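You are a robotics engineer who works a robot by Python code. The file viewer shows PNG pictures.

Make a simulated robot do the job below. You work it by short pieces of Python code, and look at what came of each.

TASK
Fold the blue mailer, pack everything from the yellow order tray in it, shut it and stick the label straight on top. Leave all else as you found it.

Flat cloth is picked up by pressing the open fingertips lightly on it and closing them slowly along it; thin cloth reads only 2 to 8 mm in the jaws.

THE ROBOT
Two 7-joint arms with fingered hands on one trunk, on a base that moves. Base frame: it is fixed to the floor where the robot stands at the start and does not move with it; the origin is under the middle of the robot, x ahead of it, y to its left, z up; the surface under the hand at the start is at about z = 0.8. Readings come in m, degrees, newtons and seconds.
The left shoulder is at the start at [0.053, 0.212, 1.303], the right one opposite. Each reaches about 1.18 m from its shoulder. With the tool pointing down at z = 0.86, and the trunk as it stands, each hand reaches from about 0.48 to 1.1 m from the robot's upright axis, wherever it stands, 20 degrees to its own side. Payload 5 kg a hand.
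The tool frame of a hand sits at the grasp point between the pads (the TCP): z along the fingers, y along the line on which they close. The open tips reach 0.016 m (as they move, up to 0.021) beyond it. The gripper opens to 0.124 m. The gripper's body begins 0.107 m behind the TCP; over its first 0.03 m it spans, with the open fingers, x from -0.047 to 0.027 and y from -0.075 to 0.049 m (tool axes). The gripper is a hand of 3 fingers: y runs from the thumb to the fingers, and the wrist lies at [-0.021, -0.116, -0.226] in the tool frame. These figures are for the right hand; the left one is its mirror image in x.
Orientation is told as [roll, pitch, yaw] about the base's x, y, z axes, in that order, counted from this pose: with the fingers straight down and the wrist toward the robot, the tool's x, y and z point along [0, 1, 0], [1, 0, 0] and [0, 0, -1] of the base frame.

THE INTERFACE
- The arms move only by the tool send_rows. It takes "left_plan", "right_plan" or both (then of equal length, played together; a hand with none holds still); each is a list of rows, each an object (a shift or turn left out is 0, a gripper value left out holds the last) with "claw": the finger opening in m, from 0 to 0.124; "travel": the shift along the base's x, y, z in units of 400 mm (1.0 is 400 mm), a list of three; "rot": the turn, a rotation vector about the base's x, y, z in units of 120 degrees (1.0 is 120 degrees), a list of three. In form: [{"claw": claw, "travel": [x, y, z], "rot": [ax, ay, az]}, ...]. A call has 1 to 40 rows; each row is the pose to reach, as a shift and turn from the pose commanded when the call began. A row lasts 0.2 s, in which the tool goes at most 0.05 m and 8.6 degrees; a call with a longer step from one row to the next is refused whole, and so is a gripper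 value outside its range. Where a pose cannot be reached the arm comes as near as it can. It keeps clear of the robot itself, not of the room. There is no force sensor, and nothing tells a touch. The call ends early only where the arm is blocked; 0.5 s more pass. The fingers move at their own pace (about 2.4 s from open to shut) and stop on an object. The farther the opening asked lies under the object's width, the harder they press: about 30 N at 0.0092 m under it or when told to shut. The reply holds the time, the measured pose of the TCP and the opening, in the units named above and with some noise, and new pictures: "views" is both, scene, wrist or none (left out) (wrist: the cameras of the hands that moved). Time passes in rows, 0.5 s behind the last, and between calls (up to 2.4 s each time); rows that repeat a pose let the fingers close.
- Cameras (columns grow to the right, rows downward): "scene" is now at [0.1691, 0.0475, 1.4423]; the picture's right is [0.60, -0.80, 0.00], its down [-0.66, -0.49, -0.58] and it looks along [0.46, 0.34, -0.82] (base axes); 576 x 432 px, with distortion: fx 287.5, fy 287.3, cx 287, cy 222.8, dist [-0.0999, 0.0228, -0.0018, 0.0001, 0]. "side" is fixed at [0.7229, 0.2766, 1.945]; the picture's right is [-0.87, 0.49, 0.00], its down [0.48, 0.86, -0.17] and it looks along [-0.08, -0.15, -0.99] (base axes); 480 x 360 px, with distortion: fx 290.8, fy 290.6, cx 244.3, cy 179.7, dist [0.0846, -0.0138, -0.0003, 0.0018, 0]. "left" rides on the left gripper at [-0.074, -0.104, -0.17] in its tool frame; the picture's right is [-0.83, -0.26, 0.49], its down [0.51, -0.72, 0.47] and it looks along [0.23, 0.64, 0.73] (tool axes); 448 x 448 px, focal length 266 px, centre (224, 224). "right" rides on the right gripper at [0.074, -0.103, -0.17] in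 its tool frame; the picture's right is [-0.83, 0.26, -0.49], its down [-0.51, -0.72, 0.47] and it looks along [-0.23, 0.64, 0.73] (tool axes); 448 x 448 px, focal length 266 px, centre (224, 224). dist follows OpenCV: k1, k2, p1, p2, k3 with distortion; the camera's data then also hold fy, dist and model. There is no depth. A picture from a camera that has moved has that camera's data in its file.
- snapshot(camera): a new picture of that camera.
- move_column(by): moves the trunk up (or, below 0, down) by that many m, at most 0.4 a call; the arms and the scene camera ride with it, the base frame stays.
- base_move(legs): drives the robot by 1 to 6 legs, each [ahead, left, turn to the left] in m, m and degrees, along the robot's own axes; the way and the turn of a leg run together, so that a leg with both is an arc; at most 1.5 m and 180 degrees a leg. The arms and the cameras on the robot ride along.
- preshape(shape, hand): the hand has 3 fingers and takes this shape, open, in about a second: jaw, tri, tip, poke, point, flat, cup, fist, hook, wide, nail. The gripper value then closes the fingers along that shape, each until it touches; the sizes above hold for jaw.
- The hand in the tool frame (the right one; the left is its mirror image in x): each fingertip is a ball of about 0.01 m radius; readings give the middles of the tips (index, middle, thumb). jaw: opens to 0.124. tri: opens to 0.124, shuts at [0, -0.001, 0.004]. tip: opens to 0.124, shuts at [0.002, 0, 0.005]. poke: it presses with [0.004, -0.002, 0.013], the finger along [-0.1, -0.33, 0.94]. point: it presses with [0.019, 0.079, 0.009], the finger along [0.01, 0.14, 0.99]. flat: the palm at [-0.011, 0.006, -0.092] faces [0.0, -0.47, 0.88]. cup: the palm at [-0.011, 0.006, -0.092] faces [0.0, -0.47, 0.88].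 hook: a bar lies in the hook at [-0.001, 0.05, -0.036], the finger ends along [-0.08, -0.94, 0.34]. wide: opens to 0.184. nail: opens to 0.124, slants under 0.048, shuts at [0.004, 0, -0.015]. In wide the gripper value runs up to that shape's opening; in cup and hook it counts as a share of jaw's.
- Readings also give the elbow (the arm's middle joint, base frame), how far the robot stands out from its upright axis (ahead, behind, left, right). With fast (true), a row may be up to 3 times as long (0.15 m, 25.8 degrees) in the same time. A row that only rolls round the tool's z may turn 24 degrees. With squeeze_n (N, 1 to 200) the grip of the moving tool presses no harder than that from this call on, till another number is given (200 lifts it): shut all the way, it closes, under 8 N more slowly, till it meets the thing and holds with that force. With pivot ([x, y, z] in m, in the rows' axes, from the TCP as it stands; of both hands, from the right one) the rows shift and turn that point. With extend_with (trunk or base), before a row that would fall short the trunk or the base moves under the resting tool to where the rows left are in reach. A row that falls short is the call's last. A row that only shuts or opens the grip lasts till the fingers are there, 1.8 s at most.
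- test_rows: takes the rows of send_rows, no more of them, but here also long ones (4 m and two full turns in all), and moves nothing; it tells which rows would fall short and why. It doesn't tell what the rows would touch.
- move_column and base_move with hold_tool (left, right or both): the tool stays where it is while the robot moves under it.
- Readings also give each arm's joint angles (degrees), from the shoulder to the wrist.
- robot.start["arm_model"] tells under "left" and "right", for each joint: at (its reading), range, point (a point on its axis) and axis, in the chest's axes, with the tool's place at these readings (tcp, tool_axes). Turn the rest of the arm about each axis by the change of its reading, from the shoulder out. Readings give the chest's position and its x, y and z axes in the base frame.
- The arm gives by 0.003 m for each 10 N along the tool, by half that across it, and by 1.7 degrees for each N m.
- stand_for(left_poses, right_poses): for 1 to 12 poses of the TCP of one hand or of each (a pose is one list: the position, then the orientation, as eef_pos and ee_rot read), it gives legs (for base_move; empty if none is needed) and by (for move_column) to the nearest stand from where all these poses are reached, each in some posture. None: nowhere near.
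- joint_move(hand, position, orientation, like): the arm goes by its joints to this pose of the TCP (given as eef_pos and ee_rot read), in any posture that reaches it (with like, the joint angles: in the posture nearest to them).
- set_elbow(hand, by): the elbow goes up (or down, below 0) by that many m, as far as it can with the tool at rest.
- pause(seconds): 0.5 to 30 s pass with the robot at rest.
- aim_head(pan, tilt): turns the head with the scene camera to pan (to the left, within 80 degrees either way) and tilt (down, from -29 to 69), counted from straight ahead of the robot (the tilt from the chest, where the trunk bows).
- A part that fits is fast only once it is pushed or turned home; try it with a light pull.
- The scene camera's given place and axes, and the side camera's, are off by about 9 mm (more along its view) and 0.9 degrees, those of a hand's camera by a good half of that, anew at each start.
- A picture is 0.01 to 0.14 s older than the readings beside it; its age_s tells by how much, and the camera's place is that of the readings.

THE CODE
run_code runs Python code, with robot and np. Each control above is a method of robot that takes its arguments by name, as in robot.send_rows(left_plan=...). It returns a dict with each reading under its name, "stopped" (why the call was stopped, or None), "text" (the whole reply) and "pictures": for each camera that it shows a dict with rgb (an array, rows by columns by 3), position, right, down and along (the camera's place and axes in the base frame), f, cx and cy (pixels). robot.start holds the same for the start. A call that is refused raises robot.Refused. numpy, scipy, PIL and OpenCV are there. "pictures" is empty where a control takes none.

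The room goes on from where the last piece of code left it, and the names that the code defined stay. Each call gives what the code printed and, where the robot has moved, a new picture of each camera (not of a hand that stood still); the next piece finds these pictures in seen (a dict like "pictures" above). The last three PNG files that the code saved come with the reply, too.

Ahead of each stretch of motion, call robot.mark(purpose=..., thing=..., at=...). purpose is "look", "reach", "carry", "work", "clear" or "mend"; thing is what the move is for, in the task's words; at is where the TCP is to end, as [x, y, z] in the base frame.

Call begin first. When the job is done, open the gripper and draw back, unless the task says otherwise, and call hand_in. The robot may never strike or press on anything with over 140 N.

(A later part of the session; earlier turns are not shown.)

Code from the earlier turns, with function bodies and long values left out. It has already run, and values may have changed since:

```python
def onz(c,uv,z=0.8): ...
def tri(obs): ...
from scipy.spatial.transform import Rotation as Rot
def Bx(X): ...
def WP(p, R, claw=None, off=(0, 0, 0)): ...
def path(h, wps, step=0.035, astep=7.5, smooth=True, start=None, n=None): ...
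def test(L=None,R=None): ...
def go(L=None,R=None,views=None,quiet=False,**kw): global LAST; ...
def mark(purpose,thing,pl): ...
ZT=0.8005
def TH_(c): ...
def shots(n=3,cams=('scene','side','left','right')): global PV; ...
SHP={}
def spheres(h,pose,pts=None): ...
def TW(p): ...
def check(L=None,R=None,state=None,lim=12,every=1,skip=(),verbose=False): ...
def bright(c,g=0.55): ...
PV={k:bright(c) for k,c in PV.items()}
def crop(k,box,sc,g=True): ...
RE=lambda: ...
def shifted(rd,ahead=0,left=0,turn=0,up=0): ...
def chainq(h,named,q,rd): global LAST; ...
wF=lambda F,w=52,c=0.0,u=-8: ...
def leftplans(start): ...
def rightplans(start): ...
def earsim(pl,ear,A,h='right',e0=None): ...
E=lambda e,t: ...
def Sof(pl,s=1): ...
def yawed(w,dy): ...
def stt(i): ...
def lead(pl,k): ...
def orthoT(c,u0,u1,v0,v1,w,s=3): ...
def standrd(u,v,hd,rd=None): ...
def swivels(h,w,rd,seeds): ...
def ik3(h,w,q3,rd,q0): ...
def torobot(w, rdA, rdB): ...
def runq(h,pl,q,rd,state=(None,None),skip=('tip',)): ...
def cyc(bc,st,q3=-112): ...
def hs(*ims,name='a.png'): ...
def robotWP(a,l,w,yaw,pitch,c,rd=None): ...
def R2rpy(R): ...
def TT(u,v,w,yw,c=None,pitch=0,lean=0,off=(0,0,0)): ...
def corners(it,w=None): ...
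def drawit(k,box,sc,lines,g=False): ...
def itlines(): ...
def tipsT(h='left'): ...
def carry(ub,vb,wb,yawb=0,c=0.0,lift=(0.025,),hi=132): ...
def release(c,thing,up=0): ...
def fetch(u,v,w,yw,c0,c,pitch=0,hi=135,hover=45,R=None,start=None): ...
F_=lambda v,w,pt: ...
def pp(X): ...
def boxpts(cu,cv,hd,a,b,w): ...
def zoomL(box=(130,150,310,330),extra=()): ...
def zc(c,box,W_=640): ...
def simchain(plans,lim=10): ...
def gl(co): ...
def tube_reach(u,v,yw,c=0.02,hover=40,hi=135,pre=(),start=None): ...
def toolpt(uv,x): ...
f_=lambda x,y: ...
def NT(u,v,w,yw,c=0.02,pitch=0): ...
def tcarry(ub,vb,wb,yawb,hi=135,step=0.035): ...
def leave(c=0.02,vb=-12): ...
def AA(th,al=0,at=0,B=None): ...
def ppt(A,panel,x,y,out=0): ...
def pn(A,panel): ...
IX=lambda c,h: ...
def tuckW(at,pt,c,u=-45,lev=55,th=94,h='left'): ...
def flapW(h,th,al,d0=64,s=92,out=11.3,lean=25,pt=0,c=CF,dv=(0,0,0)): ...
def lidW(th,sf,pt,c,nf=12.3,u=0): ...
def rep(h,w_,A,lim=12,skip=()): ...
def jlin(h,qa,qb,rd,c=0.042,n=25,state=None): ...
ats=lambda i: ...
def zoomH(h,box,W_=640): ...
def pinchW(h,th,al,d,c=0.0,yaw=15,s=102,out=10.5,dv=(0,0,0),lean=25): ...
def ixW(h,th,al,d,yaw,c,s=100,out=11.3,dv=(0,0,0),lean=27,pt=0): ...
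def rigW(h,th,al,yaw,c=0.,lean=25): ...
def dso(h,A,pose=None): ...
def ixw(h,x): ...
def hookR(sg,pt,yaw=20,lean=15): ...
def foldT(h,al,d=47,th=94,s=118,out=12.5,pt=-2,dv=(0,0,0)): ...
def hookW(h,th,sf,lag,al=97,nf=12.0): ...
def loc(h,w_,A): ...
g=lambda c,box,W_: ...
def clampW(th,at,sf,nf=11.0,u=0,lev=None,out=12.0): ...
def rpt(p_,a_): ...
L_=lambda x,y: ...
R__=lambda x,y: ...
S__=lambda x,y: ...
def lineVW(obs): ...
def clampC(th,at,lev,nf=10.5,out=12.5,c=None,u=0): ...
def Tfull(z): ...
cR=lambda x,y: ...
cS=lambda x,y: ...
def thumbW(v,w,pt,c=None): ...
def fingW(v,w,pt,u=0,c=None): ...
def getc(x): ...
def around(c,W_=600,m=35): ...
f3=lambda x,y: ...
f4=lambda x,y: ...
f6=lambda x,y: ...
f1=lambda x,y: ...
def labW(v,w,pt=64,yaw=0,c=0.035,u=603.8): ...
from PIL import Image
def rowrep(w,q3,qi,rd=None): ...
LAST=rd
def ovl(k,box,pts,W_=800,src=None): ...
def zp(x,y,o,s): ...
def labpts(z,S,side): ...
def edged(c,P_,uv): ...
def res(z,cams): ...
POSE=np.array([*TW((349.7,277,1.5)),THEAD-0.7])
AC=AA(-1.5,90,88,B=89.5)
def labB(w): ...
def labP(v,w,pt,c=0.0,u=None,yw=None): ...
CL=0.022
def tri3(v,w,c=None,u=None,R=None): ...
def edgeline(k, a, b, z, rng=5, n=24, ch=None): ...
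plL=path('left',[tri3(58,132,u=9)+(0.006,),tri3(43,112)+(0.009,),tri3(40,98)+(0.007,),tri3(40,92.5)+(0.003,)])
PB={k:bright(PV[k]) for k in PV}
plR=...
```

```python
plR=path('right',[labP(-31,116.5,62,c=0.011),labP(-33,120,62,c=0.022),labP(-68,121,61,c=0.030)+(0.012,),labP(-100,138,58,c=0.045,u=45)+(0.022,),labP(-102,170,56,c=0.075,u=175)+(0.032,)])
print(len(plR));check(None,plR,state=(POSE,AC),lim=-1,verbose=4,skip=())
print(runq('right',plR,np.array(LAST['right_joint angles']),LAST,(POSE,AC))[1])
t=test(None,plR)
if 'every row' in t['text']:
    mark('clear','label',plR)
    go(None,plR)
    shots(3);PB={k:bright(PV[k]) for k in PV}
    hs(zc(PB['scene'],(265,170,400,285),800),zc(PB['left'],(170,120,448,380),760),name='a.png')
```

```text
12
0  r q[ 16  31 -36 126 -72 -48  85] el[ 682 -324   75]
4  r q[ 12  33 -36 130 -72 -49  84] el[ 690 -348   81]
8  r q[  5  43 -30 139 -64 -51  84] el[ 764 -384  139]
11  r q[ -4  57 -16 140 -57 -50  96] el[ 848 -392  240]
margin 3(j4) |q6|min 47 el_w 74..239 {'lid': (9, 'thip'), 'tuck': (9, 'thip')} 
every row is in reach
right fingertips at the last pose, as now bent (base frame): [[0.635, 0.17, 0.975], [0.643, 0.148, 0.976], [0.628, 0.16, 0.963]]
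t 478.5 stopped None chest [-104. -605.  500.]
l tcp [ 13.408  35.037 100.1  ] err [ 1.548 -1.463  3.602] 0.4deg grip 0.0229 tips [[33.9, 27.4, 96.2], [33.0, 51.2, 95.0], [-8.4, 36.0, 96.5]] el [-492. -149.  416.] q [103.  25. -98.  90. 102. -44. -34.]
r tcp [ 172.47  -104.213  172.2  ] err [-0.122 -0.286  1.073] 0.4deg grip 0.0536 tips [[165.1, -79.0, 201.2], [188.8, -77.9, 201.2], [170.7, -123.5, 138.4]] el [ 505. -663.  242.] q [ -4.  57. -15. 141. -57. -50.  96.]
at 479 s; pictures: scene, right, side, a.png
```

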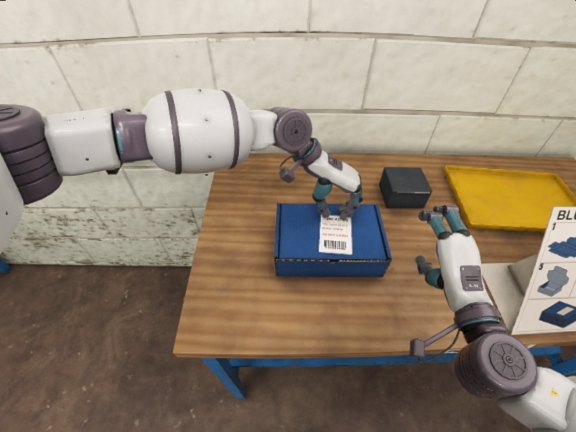

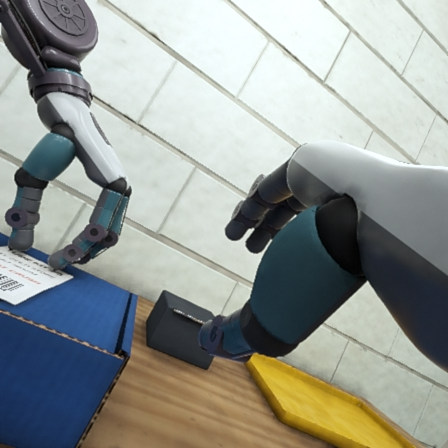

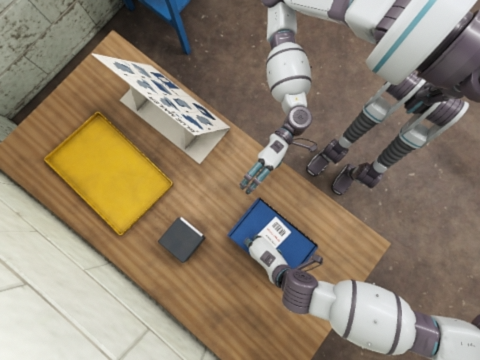

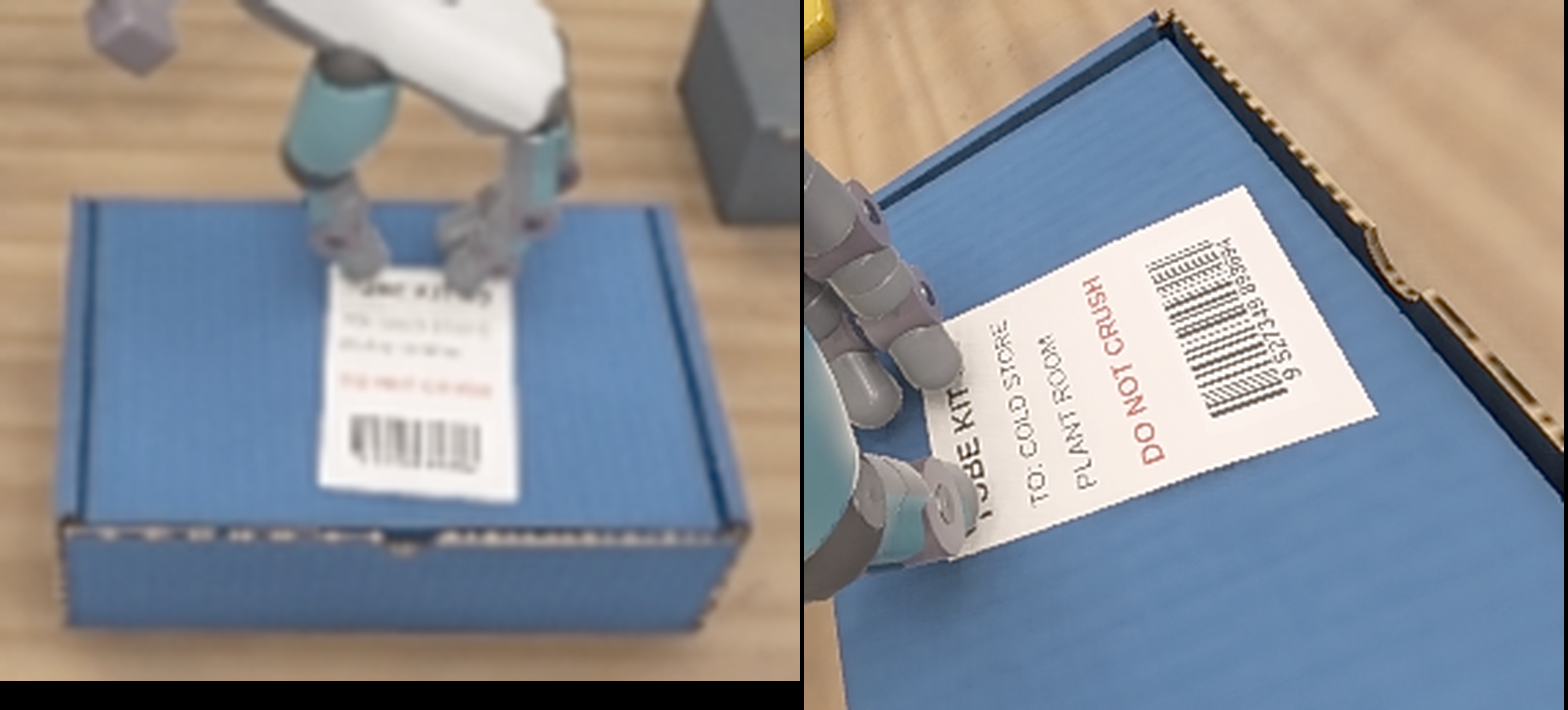

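```python
shots(6);PB={k:bright(PV[k]) for k in PV}
I1=orthoT(PV['scene'],195,505,160,390,81,2.5);I2=orthoT(PV['side'],195,505,160,390,81,2.5)
hs(np.array(I1),np.array(I2),name='a.png');I3=orthoT(PB['left'],240,505,160,390,81,4);I3.save('b.png')
Image.fromarray(zc(PB['right'],(0,200,160,360),900)).save('c.png')
```

```text
at 479 s; pictures: a.png, b.png, c.png
```

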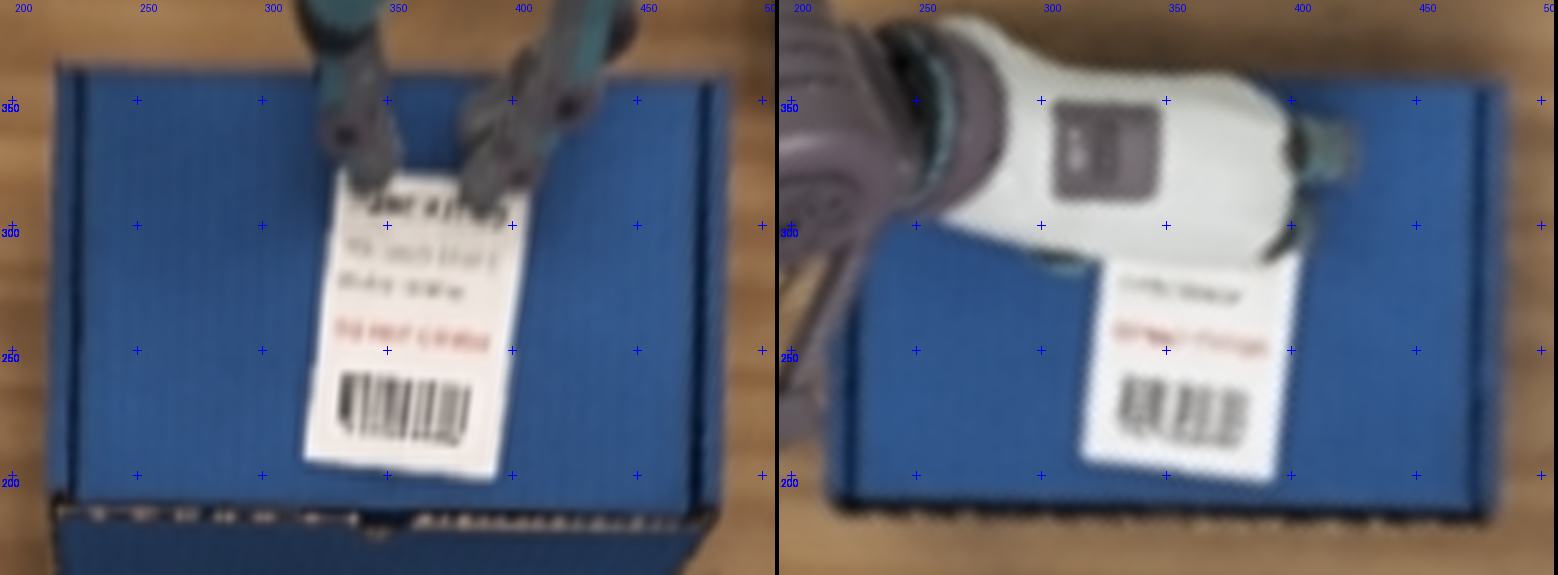

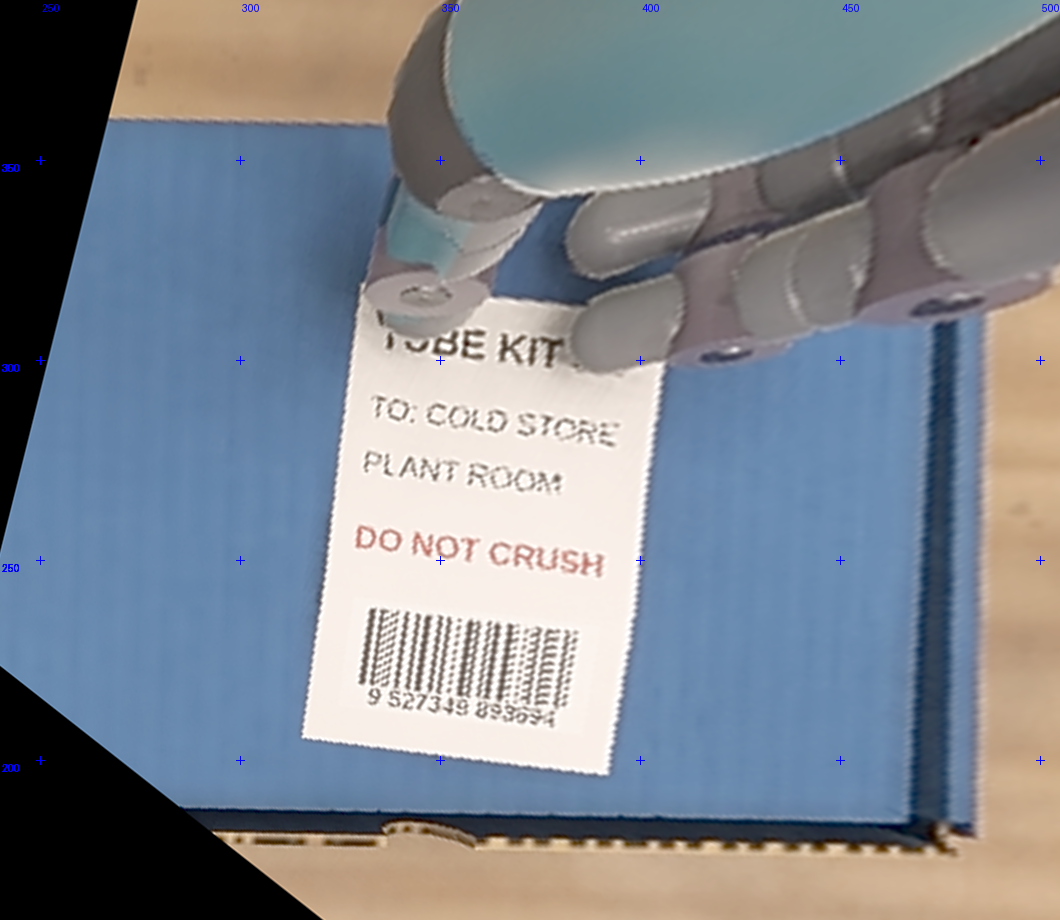

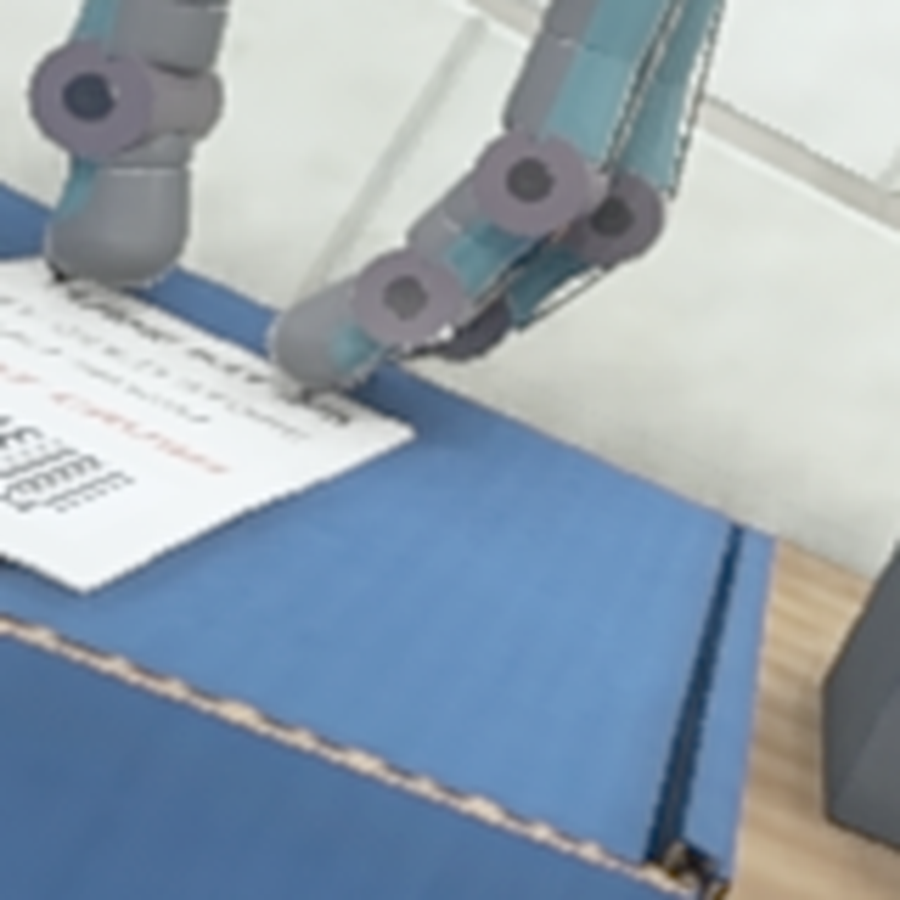

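```python
hs(zc(PB['right'],(0,240,90,330),720),zc(PB['left'],(290,160,410,300),660),name='a.png')
hs(zc(PB['right'],(60,270,150,380),600),zc(PB['left'],(260,110,350,200),720),name='b.png')
print('label left',edgeline('left',(-33,-62),(-22,30),81,rng=7),'| right',edgeline('left',(43,-72),(54,15),81,rng=7),'| near',edgeline('left',(-28,-72),(38,-79),80,rng=7))
print('lid back',edgeline('left',(-75,84),(-25,84),82.5,rng=6),'| lid front',edgeline('left',(-50,-89),(100,-91),81,rng=4))
```

```text
label left head -6.56 mid -26.7 rms 0.16 n24 | right head -6.59 mid 49.9 rms 0.34 n24 | near head -6.35 mid -76.2 rms 0.06 n24
lid back head -0.52 mid 81.2 rms 0.12 n24 | lid front head -0.48 mid -90.3 rms 0.05 n24
at 479 s; pictures: a.png, b.png
```

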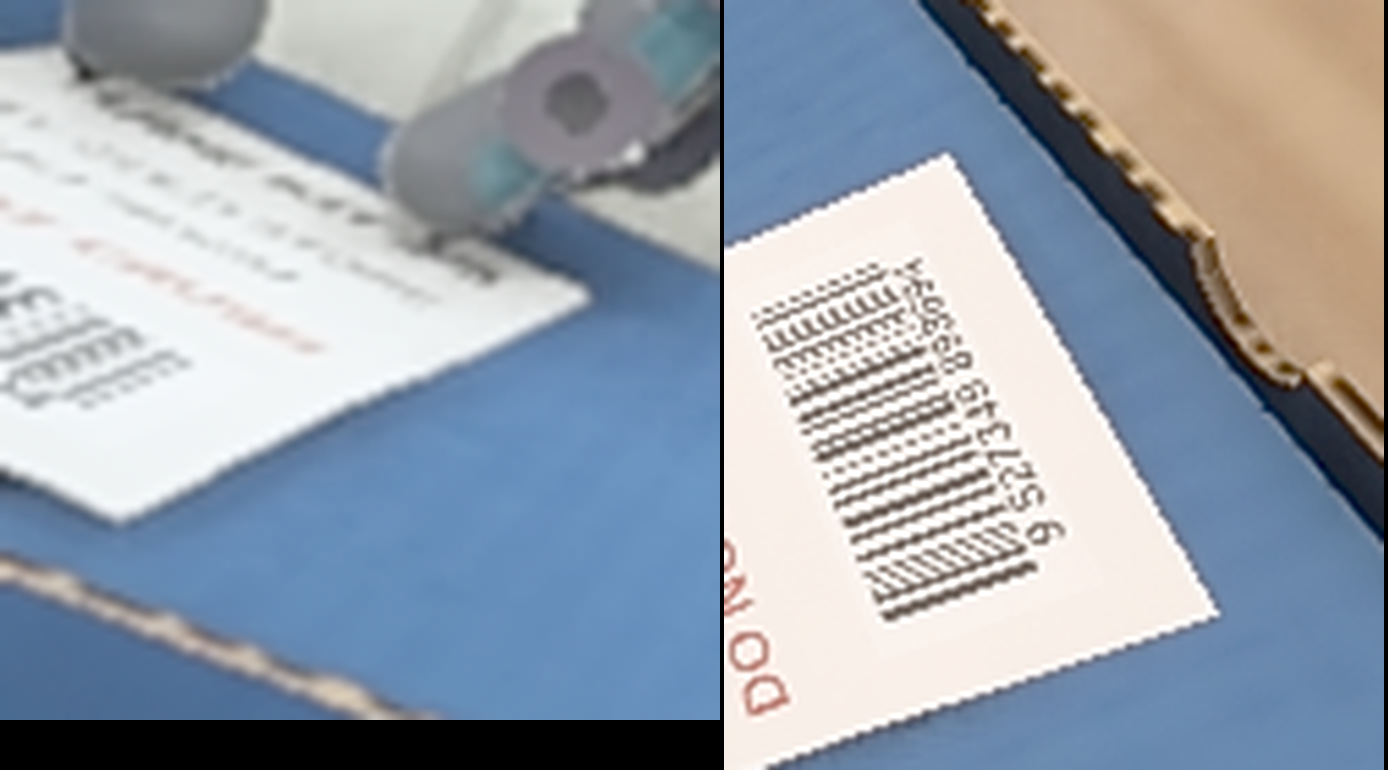

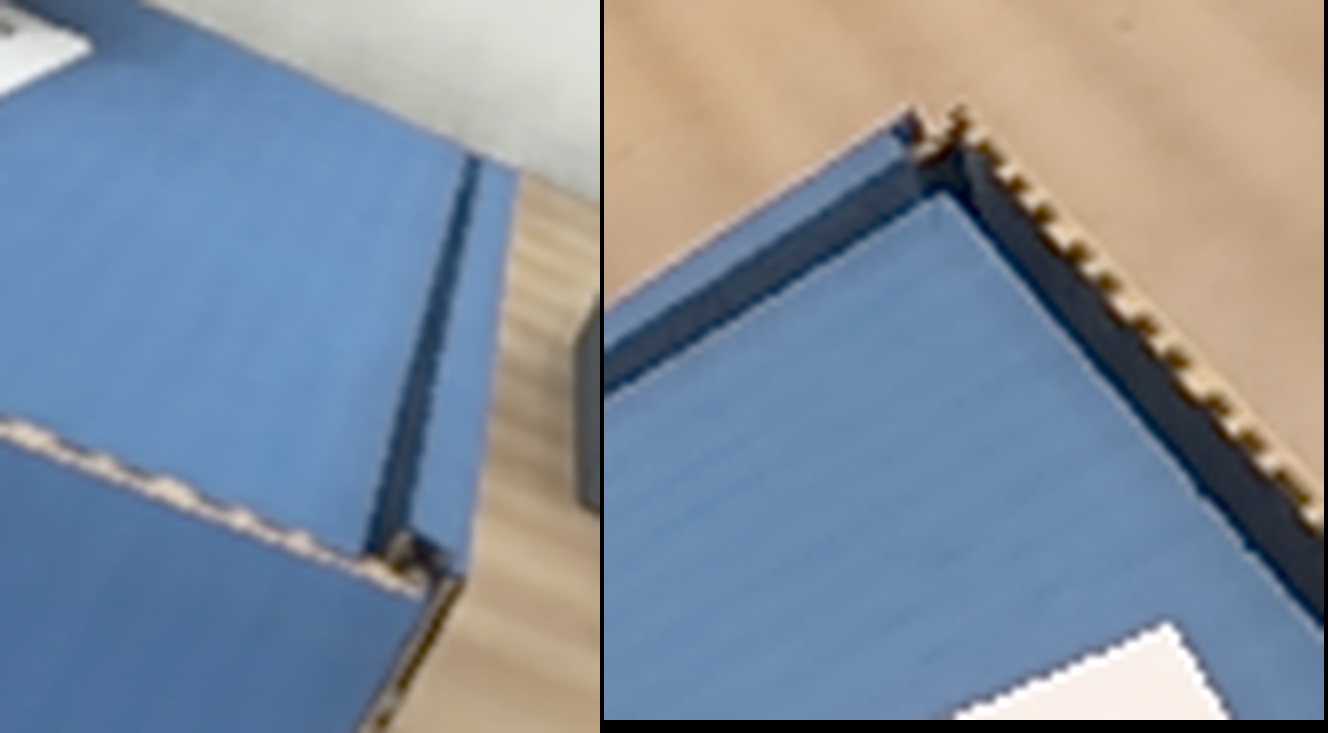

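```python
oa=((0,240),8);ob=((290,160),5.5);oc=((60,270),600/90);od=((260,110),8)
X,e=tri([(PV['right'],zp(122,526,*oa)),(PV['left'],zp(950-724,152,*ob))]);print('label NR',Bx(X).round(1),np.round(e,1))
X,e=tri([(PV['right'],zp(368,556,*oc)),(PV['left'],zp(941-604,192,*od))]);print('lid FR approx',Bx(X).round(1),np.round(e,1))
X,e=tri([(PV['right'],zp(462,572,*oc)),(PV['left'],zp(912-604,108,*od))]);print('wall FR',Bx(X).round(1),np.round(e,1))
for w in (78,80,82,84,86):
    print(w,'label FR (right cam)',Bx(onz(PV['right'],[zp(593,295,*oa)],ZT+w*.001)[0]).round(1),'NR (right)',Bx(onz(PV['right'],[zp(122,526,*oa)],ZT+w*.001)[0]).round(1),'NR (left)',Bx(onz(PV['left'],[zp(950-724,152,*ob)],ZT+w*.001)[0]).round(1),'NL (left)',Bx(onz(PV['left'],[zp(1220-724,615,*ob)],ZT+w*.001)[0]).round(1),'lidFR',Bx(onz(PV['left'],[zp(941-604,192,*od)],ZT+w*.001)[0]).round(1))
print(Bx(PV['right']['position']),Bx(PV['left']['position']))
print(robot.start['text'][:1500])
```

```text
label NR [ 43.2 -80.1  81.8] [1.1 0.8]
lid FR approx [121.3 -90.8  80.5] [2.2 1.4]
wall FR [131.6 -93.8  84.7] [0.8 0.5]
78 label FR (right cam) [52.5 60.  78. ] NR (right) [ 41.7 -70.4  78. ] NR (left) [ 45.4 -81.   78. ] NL (left) [-32.5 -72.2  78. ] lidFR [122.1 -91.6  78. ]
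80 label FR (right cam) [53.3 52.8 80. ] NR (right) [ 42.6 -75.   80. ] NR (left) [ 43.9 -80.6  80. ] NL (left) [-33.2 -71.9  80. ] lidFR [119.7 -91.1  80. ]
82 label FR (right cam) [54.1 45.7 82. ] NR (right) [ 43.6 -79.6  82. ] NR (left) [ 42.3 -80.2  82. ] NL (left) [-33.9 -71.6  82. ] lidFR [117.3 -90.6  82. ]
84 label FR (right cam) [54.8 38.5 84. ] NR (right) [ 44.6 -84.2  84. ] NR (left) [ 40.8 -79.9  84. ] NL (left) [-34.6 -71.3  84. ] lidFR [115. -90.  84.]
86 label FR (right cam) [55.6 31.4 86. ] NR (right) [ 45.6 -88.8  86. ] NR (left) [ 39.2 -79.5  86. ] NL (left) [-35.3 -71.   86. ] lidFR [112.6 -89.5  86. ]
[  92.141 -306.12   180.458] [-97.695 -45.166 262.573]
t: 0.0
left_eef_pos: [0.4612, 0.5182, 0.971]
left_ee_rot: [-0.1, 0.0, 0.1]
left_gripper_width: 0.1237
left_shape: jaw
left_fingertips: [[-0.0094, 0.0704, 0.0034], [0.0157, 0.071, 0.0048], [-0.0001, -0.0724, 0.0021]]
left_joint angles: [-0.4, 43.1, 38.1, 130.4, 54.2, -84.9, 5.8]
left_elbow: [-0.0411, 0.5522, 0.9815]
right_eef_pos: [0.5937, 0.086, 0.992]
right_ee_rot: [0.0, 0.0, 0.0]
right_gripper_width: 0.1239
right_shape: jaw
right_fingertips: [[0.0093, 0.0711, 0.0041], [-0.0154, 0.0717, 0.0052], [0.0, -0.0718, 0.0026]]
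right_joint angles: [54.6, 5.4, -44.9, 121.2, 1.8, -115.1, 45.9]
right_elbow: [0.3414, -0.2332, 0.924]
trunk travel left (down, up): [-0.491, 0.072]
robot x, y, heading: [0.001, 0.0002, -0.2]
stands out: [0.69, 0.26, 0.645, 0.323]
chest position: [0.0346, -0.0002, 1.3102]
chest axes: [[0.9349, 0.0, -0.355], [0.0, 1.0, 0.0], [0.355, 0.0, 0.9349]]
head pan, tilt: [36.6, 54.8]
at 479 s; pictures: none, as the robot has not moved
```

```python
RTH=hookR(-1,0,90,0)@Rot.from_euler('x',-13,degrees=True).as_matrix()
def thp(u,v,w,R=None,c=None): 
    c=CL if c is None else c
    return WP((u,v,w),RTH if R is None else R,c,TH_(c))
plL=path('left',[tri3(38,108)+(0.008,),thp(-35,-30,112)+(0.025,),thp(-45,-60,102)+(0.015,),thp(-45,-61,91)+(0.004,)])
print(len(plL));check(plL,None,state=(POSE,AC),lim=3,verbose=4)
n_,X_,r_=spheres('left',plL[-1]);print([(a,Bx(x).round(1).tolist()) for a,x in zip(n_,X_) if 'tip' in a or a in('cam','wrist')])
t=test(plL,None)
if 'every row' in t['text']:
    mark('mend','label',plL)
    go(plL,None)
    shots(4);PB={k:bright(PV[k]) for k in PV}
    I1=orthoT(PV['scene'],195,505,160,390,81,2.5)
    hs(np.array(I1),zc(PB['left'],(120,150,448,420),760),name='a.png')
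    Image.fromarray(zc(PB['right'],(0,150,200,350),800)).save('b.png')
```

```text
10
0  l q[103  25 -97  91 103 -44 -34] el[-145  133  417]
4  l q[ 98  36 -95 104 104 -36 -37] el[-226   87  393]
8  l q[ 98  38 -97 108 100 -33 -34] el[-240   76  389]
9  l q[ 97  38 -97 108 100 -33 -34] el[-240   76  387] l:thtip-lid 1
[('ixtip', [-3.1, -70.0, 98.3]), ('mdtip', [-3.1, -45.0, 98.3]), ('thtip', [-44.9, -61.0, 90.7]), ('wrist', [-188.5, -40.0, 292.4]), ('cam', [-170.3, -138.0, 249.4])]
every row is in reach
left fingertips at the last pose, as now bent (base frame): [[0.599, 0.336, 0.898], [0.621, 0.345, 0.898], [0.592, 0.378, 0.89]]
t 481.3 stopped None chest [-104. -605.  501.]
l tcp [-26.08  -60.655 100.3  ] err [-1.466  0.345  2.028] 0.2deg grip 0.0196 tips [[-5.3, -68.4, 100.4], [-5.8, -44.6, 99.1], [-44.5, -61.4, 92.1]] el [-588. -205.  391.] q [ 97.  38. -97. 108. 100. -33. -35.]
r tcp [ 173.906 -102.734  173.3  ] err [1.314 1.193 2.173] 0.2deg grip 0.0714 tips [[167.3, -71.5, 209.8], [190.1, -72.4, 209.1], [172.4, -127.2, 131.7]] el [ 505. -666.  237.] q [ -4.  57. -15. 141. -57. -50.  95.]
at 481 s; pictures: scene, left, side, a.png, b.png
```

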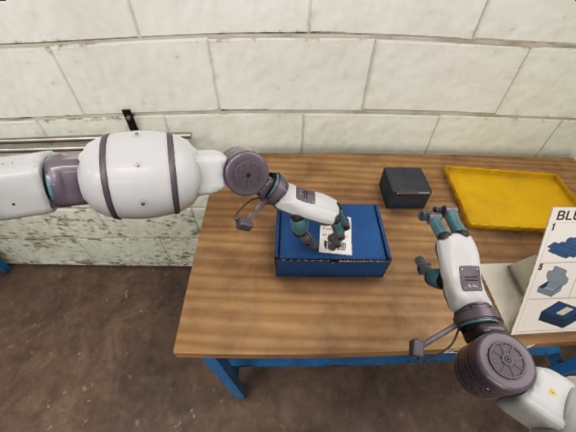

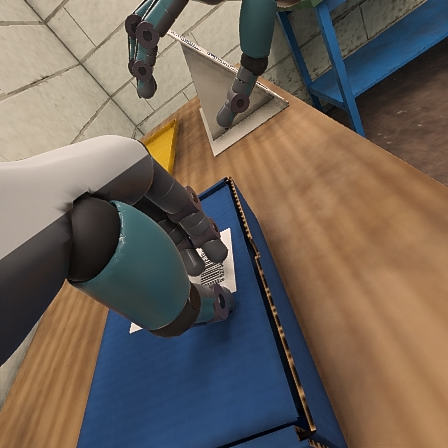

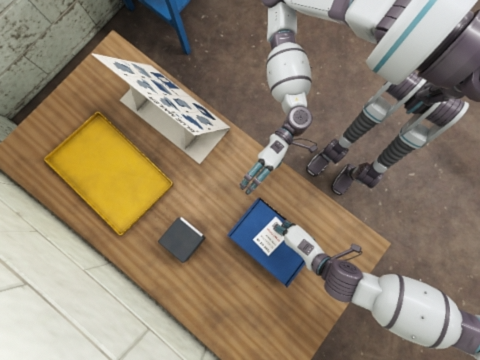

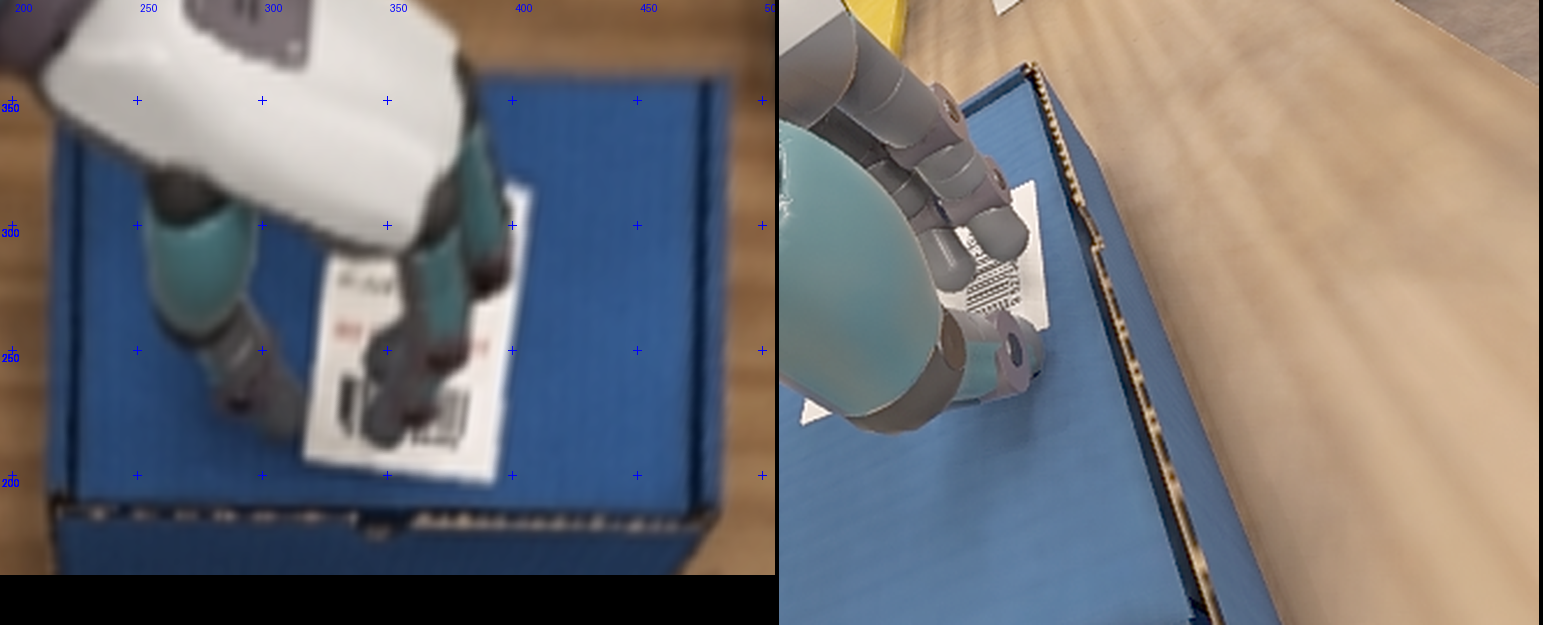

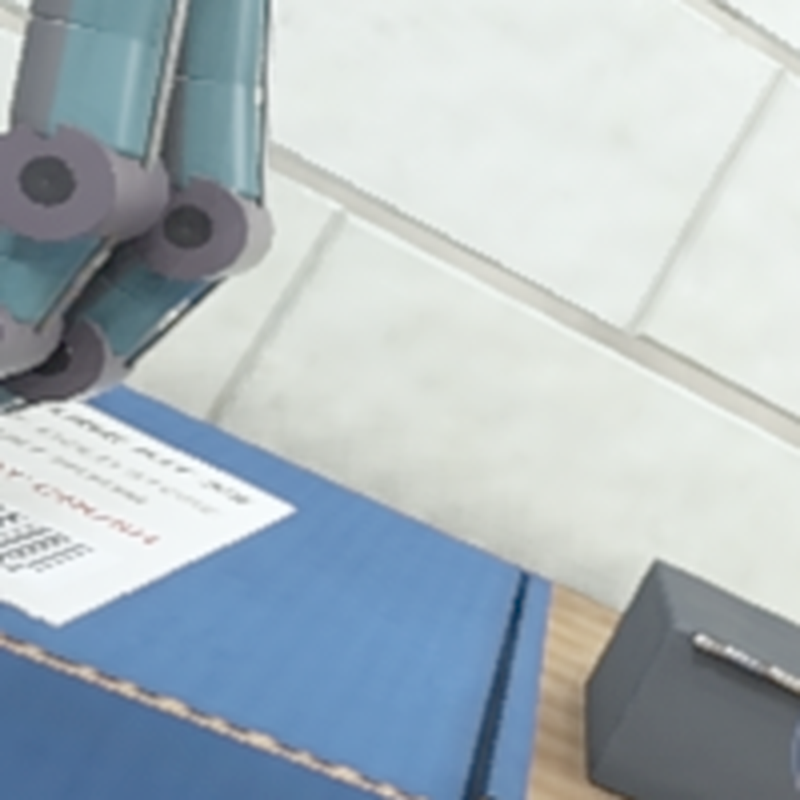

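```python
PV0={k:dict(v) for k,v in PV.items()}
plL=path('left',[thp(-30,-61,90.6)+(0.003,)])
mark('mend','label',plL)
go(plL,None)
shots(4);PB={k:bright(PV[k]) for k in PV}
I1=orthoT(PV['scene'],195,505,160,390,81,2.5)
hs(np.array(I1),zc(PB['left'],(120,150,448,420),760),name='a.png')
hs(zc(bright(PV0['right']),(0,200,160,360),760),zc(PB['right'],(0,200,160,360),760),name='b.png')
```

```text
t 483.0 stopped None chest [-104. -605.  501.]
l tcp [-10.872 -60.471 100.5  ] err [-1.259  0.529  2.628] 0.3deg grip 0.0214 tips [[9.9, -68.2, 100.5], [9.5, -44.4, 99.3], [-28.9, -61.3, 92.9]] el [-575. -199.  387.] q [ 98.  36. -97. 108.  99. -33. -33.]
r tcp [ 173.926 -102.957  173.4  ] err [1.334 0.97  2.273] 0.2deg grip 0.0714 tips [[167.3, -71.8, 209.9], [190.1, -72.6, 209.2], [172.4, -127.4, 131.8]] el [ 505. -666.  237.] q [ -4.  57. -15. 141. -57. -50.  95.]
at 483 s; pictures: scene, left, side, a.png, b.png
```

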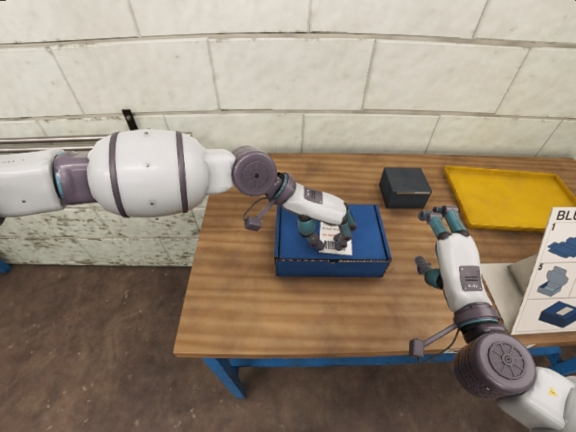

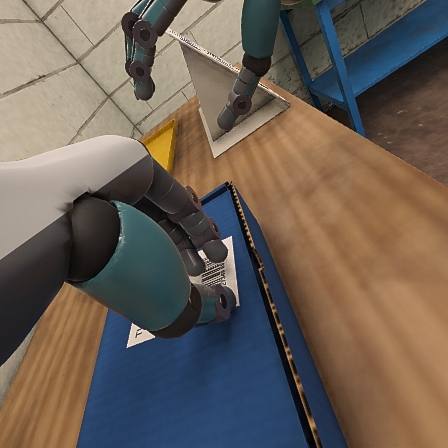

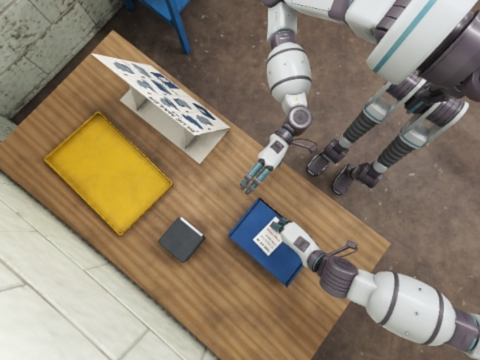

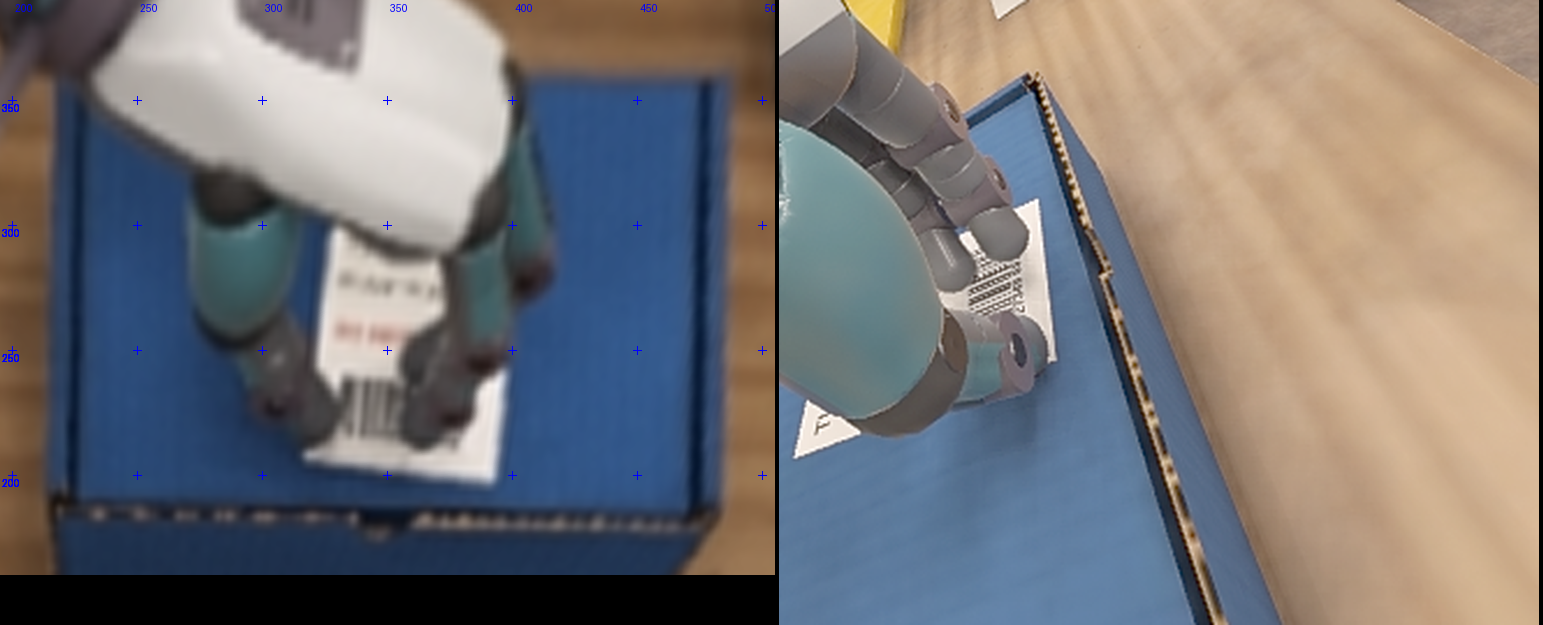

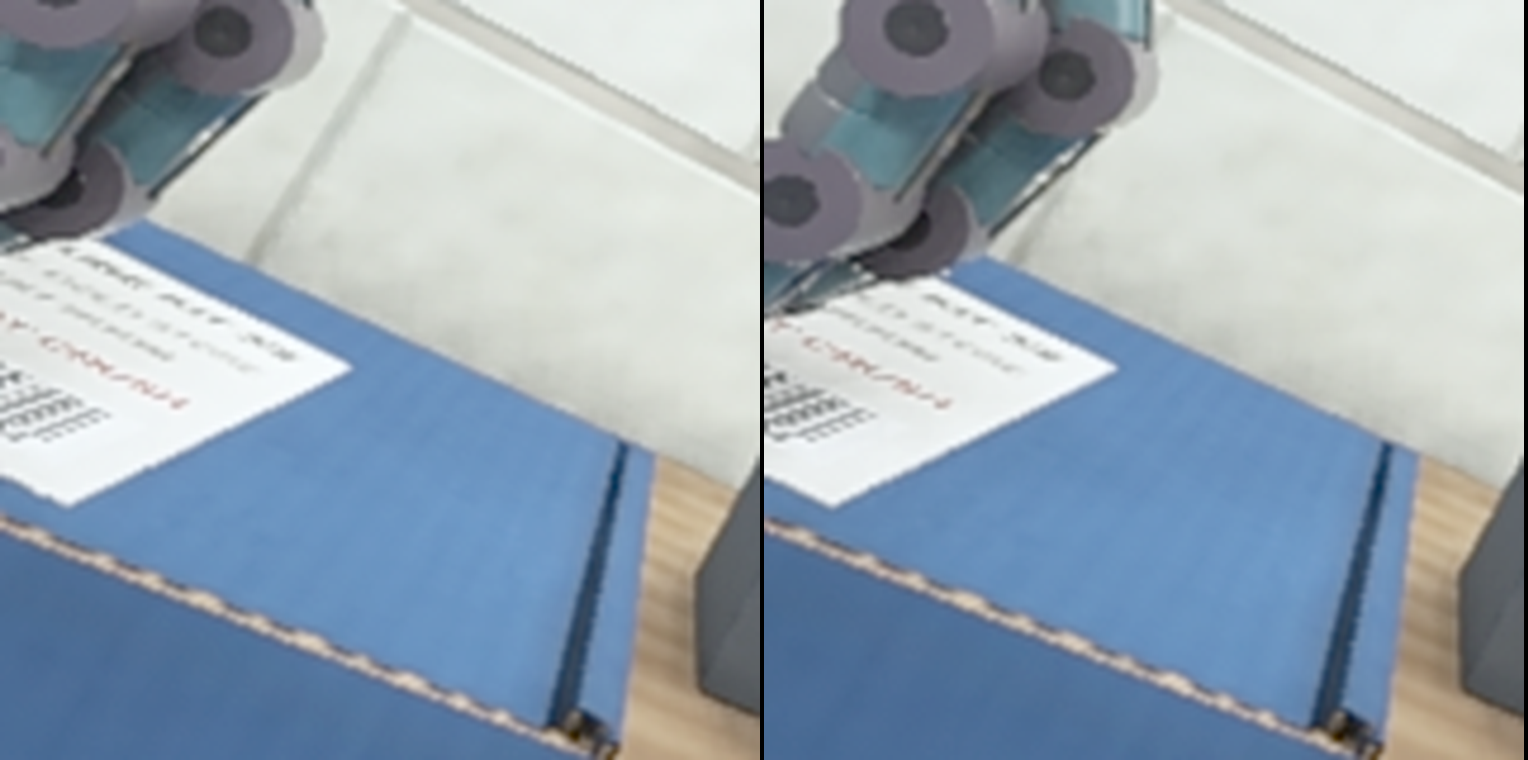

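```python
shots(8,cams=('left','scene'));PB={k:bright(PV[k]) for k in PV}
c=PV['left'];g=dict(c);g['rgb']=np.clip(255*(np.asarray(c['rgb'],float)/255)**0.55,0,255)
g0=dict(PV0['left']);g0['rgb']=np.clip(255*(np.asarray(g0['rgb'],float)/255)**0.55,0,255)
hs(zc(g0,(190,270,260,340),770),zc(g,(190,270,260,340),770),name='a.png')
print(LAST['left_fingertips'])
print(SHP.keys(), {k:len(v) for k,v in SHP.items()})
```

```text
[[-0.0077, 0.0203, 0.0046], [0.0161, 0.0195, 0.0057], [-0.0009, -0.0193, 0.0034]]
dict_keys(['flat']) {'flat': 18}
at 483 s; pictures: a.png
```

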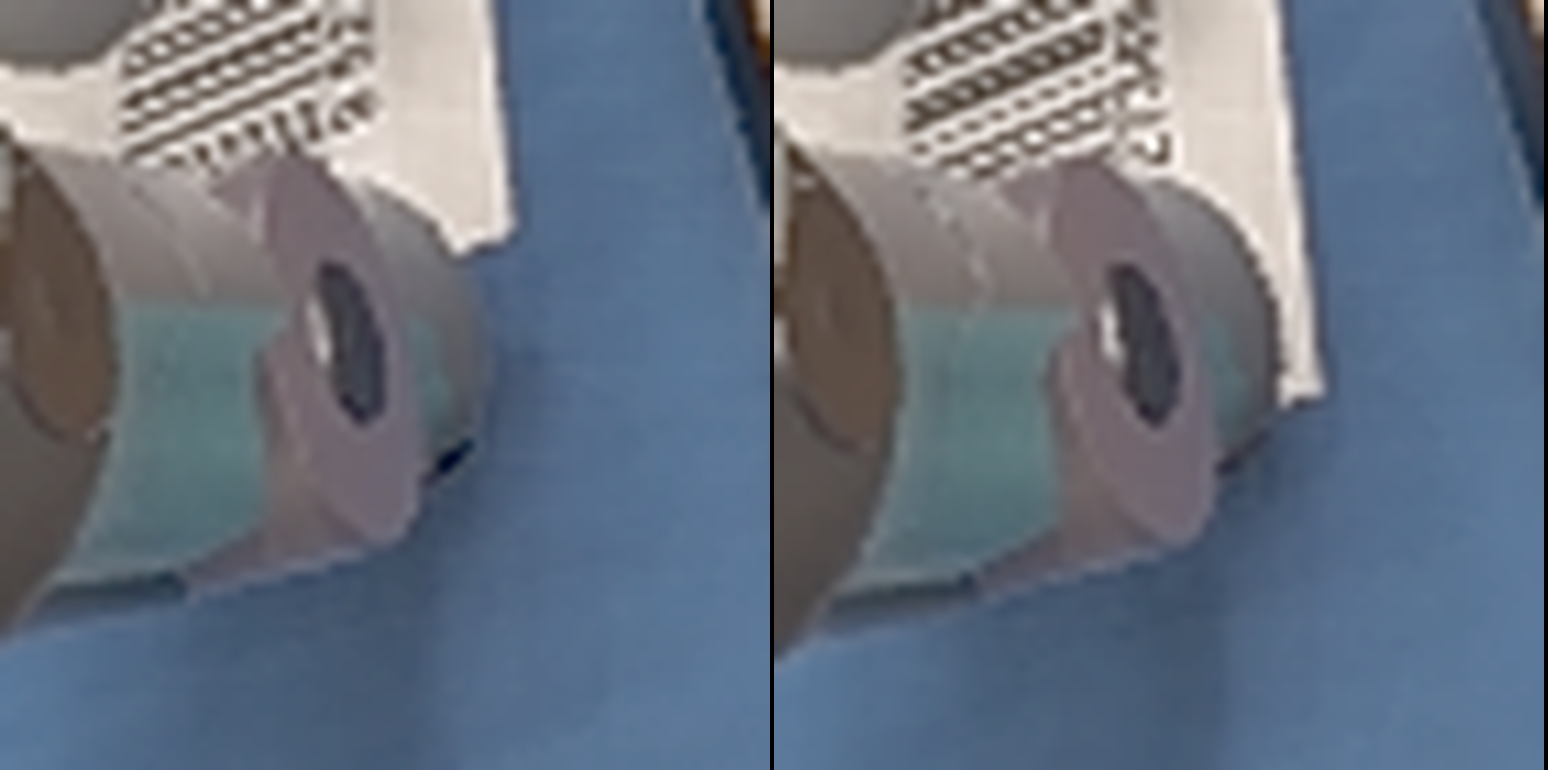

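```python
for nm,uv in (('nail',(470,445)),('nail2',(440,475)),('corner',(551,400)),('edge',(511,410))):
    print(nm,Bx(onz(PV['left'],[zp(*uv,(190,270),11)],ZT+0.080)[0]).round(1))
plL=path('left',[thp(-24,-61,90.6)+(0.002,)])
mark('mend','label',plL)
go(plL,None)
shots(6);PB={k:bright(PV[k]) for k in PV}
def gam(c,g=0.55):
    d=dict(c);d['rgb']=np.clip(255*(np.asarray(c['rgb'],float)/255)**g,0,255);return d
I1=orthoT(PV['scene'],195,505,160,390,81,2.5)
hs(np.array(I1),zc(gam(PV['left']),(190,270,260,340),700),name='a.png')
hs(zc(bright(PV0['right']),(0,200,160,360),760),zc(PB['right'],(0,200,160,360),760),name='b.png')
```

```text
nail [-33.7 -64.6  80. ]
nail2 [-34.7 -62.   80. ]
corner [-33.5 -71.2  80. ]
edge [-32.7 -68.2  80. ]
t 484.1 stopped None chest [-104. -605.  501.]
l tcp [ -3.708 -62.193 101.5  ] err [-0.095 -1.193  3.628] 0.3deg grip 0.0218 tips [[17.1, -70.0, 101.5], [16.6, -46.2, 100.2], [-24.7, -61.6, 93.2]] el [-570. -195.  392.] q [ 98.  35. -98. 107.  99. -32. -32.]
r tcp [ 173.796 -103.014  173.8  ] err [1.205 0.913 2.673] 0.3deg grip 0.0714 tips [[167.2, -71.9, 210.4], [190.0, -72.8, 209.7], [172.2, -127.4, 132.1]] el [ 505. -666.  237.] q [ -4.  57. -15. 141. -57. -50.  95.]
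at 484 s; pictures: scene, left, side, a.png, b.png
```

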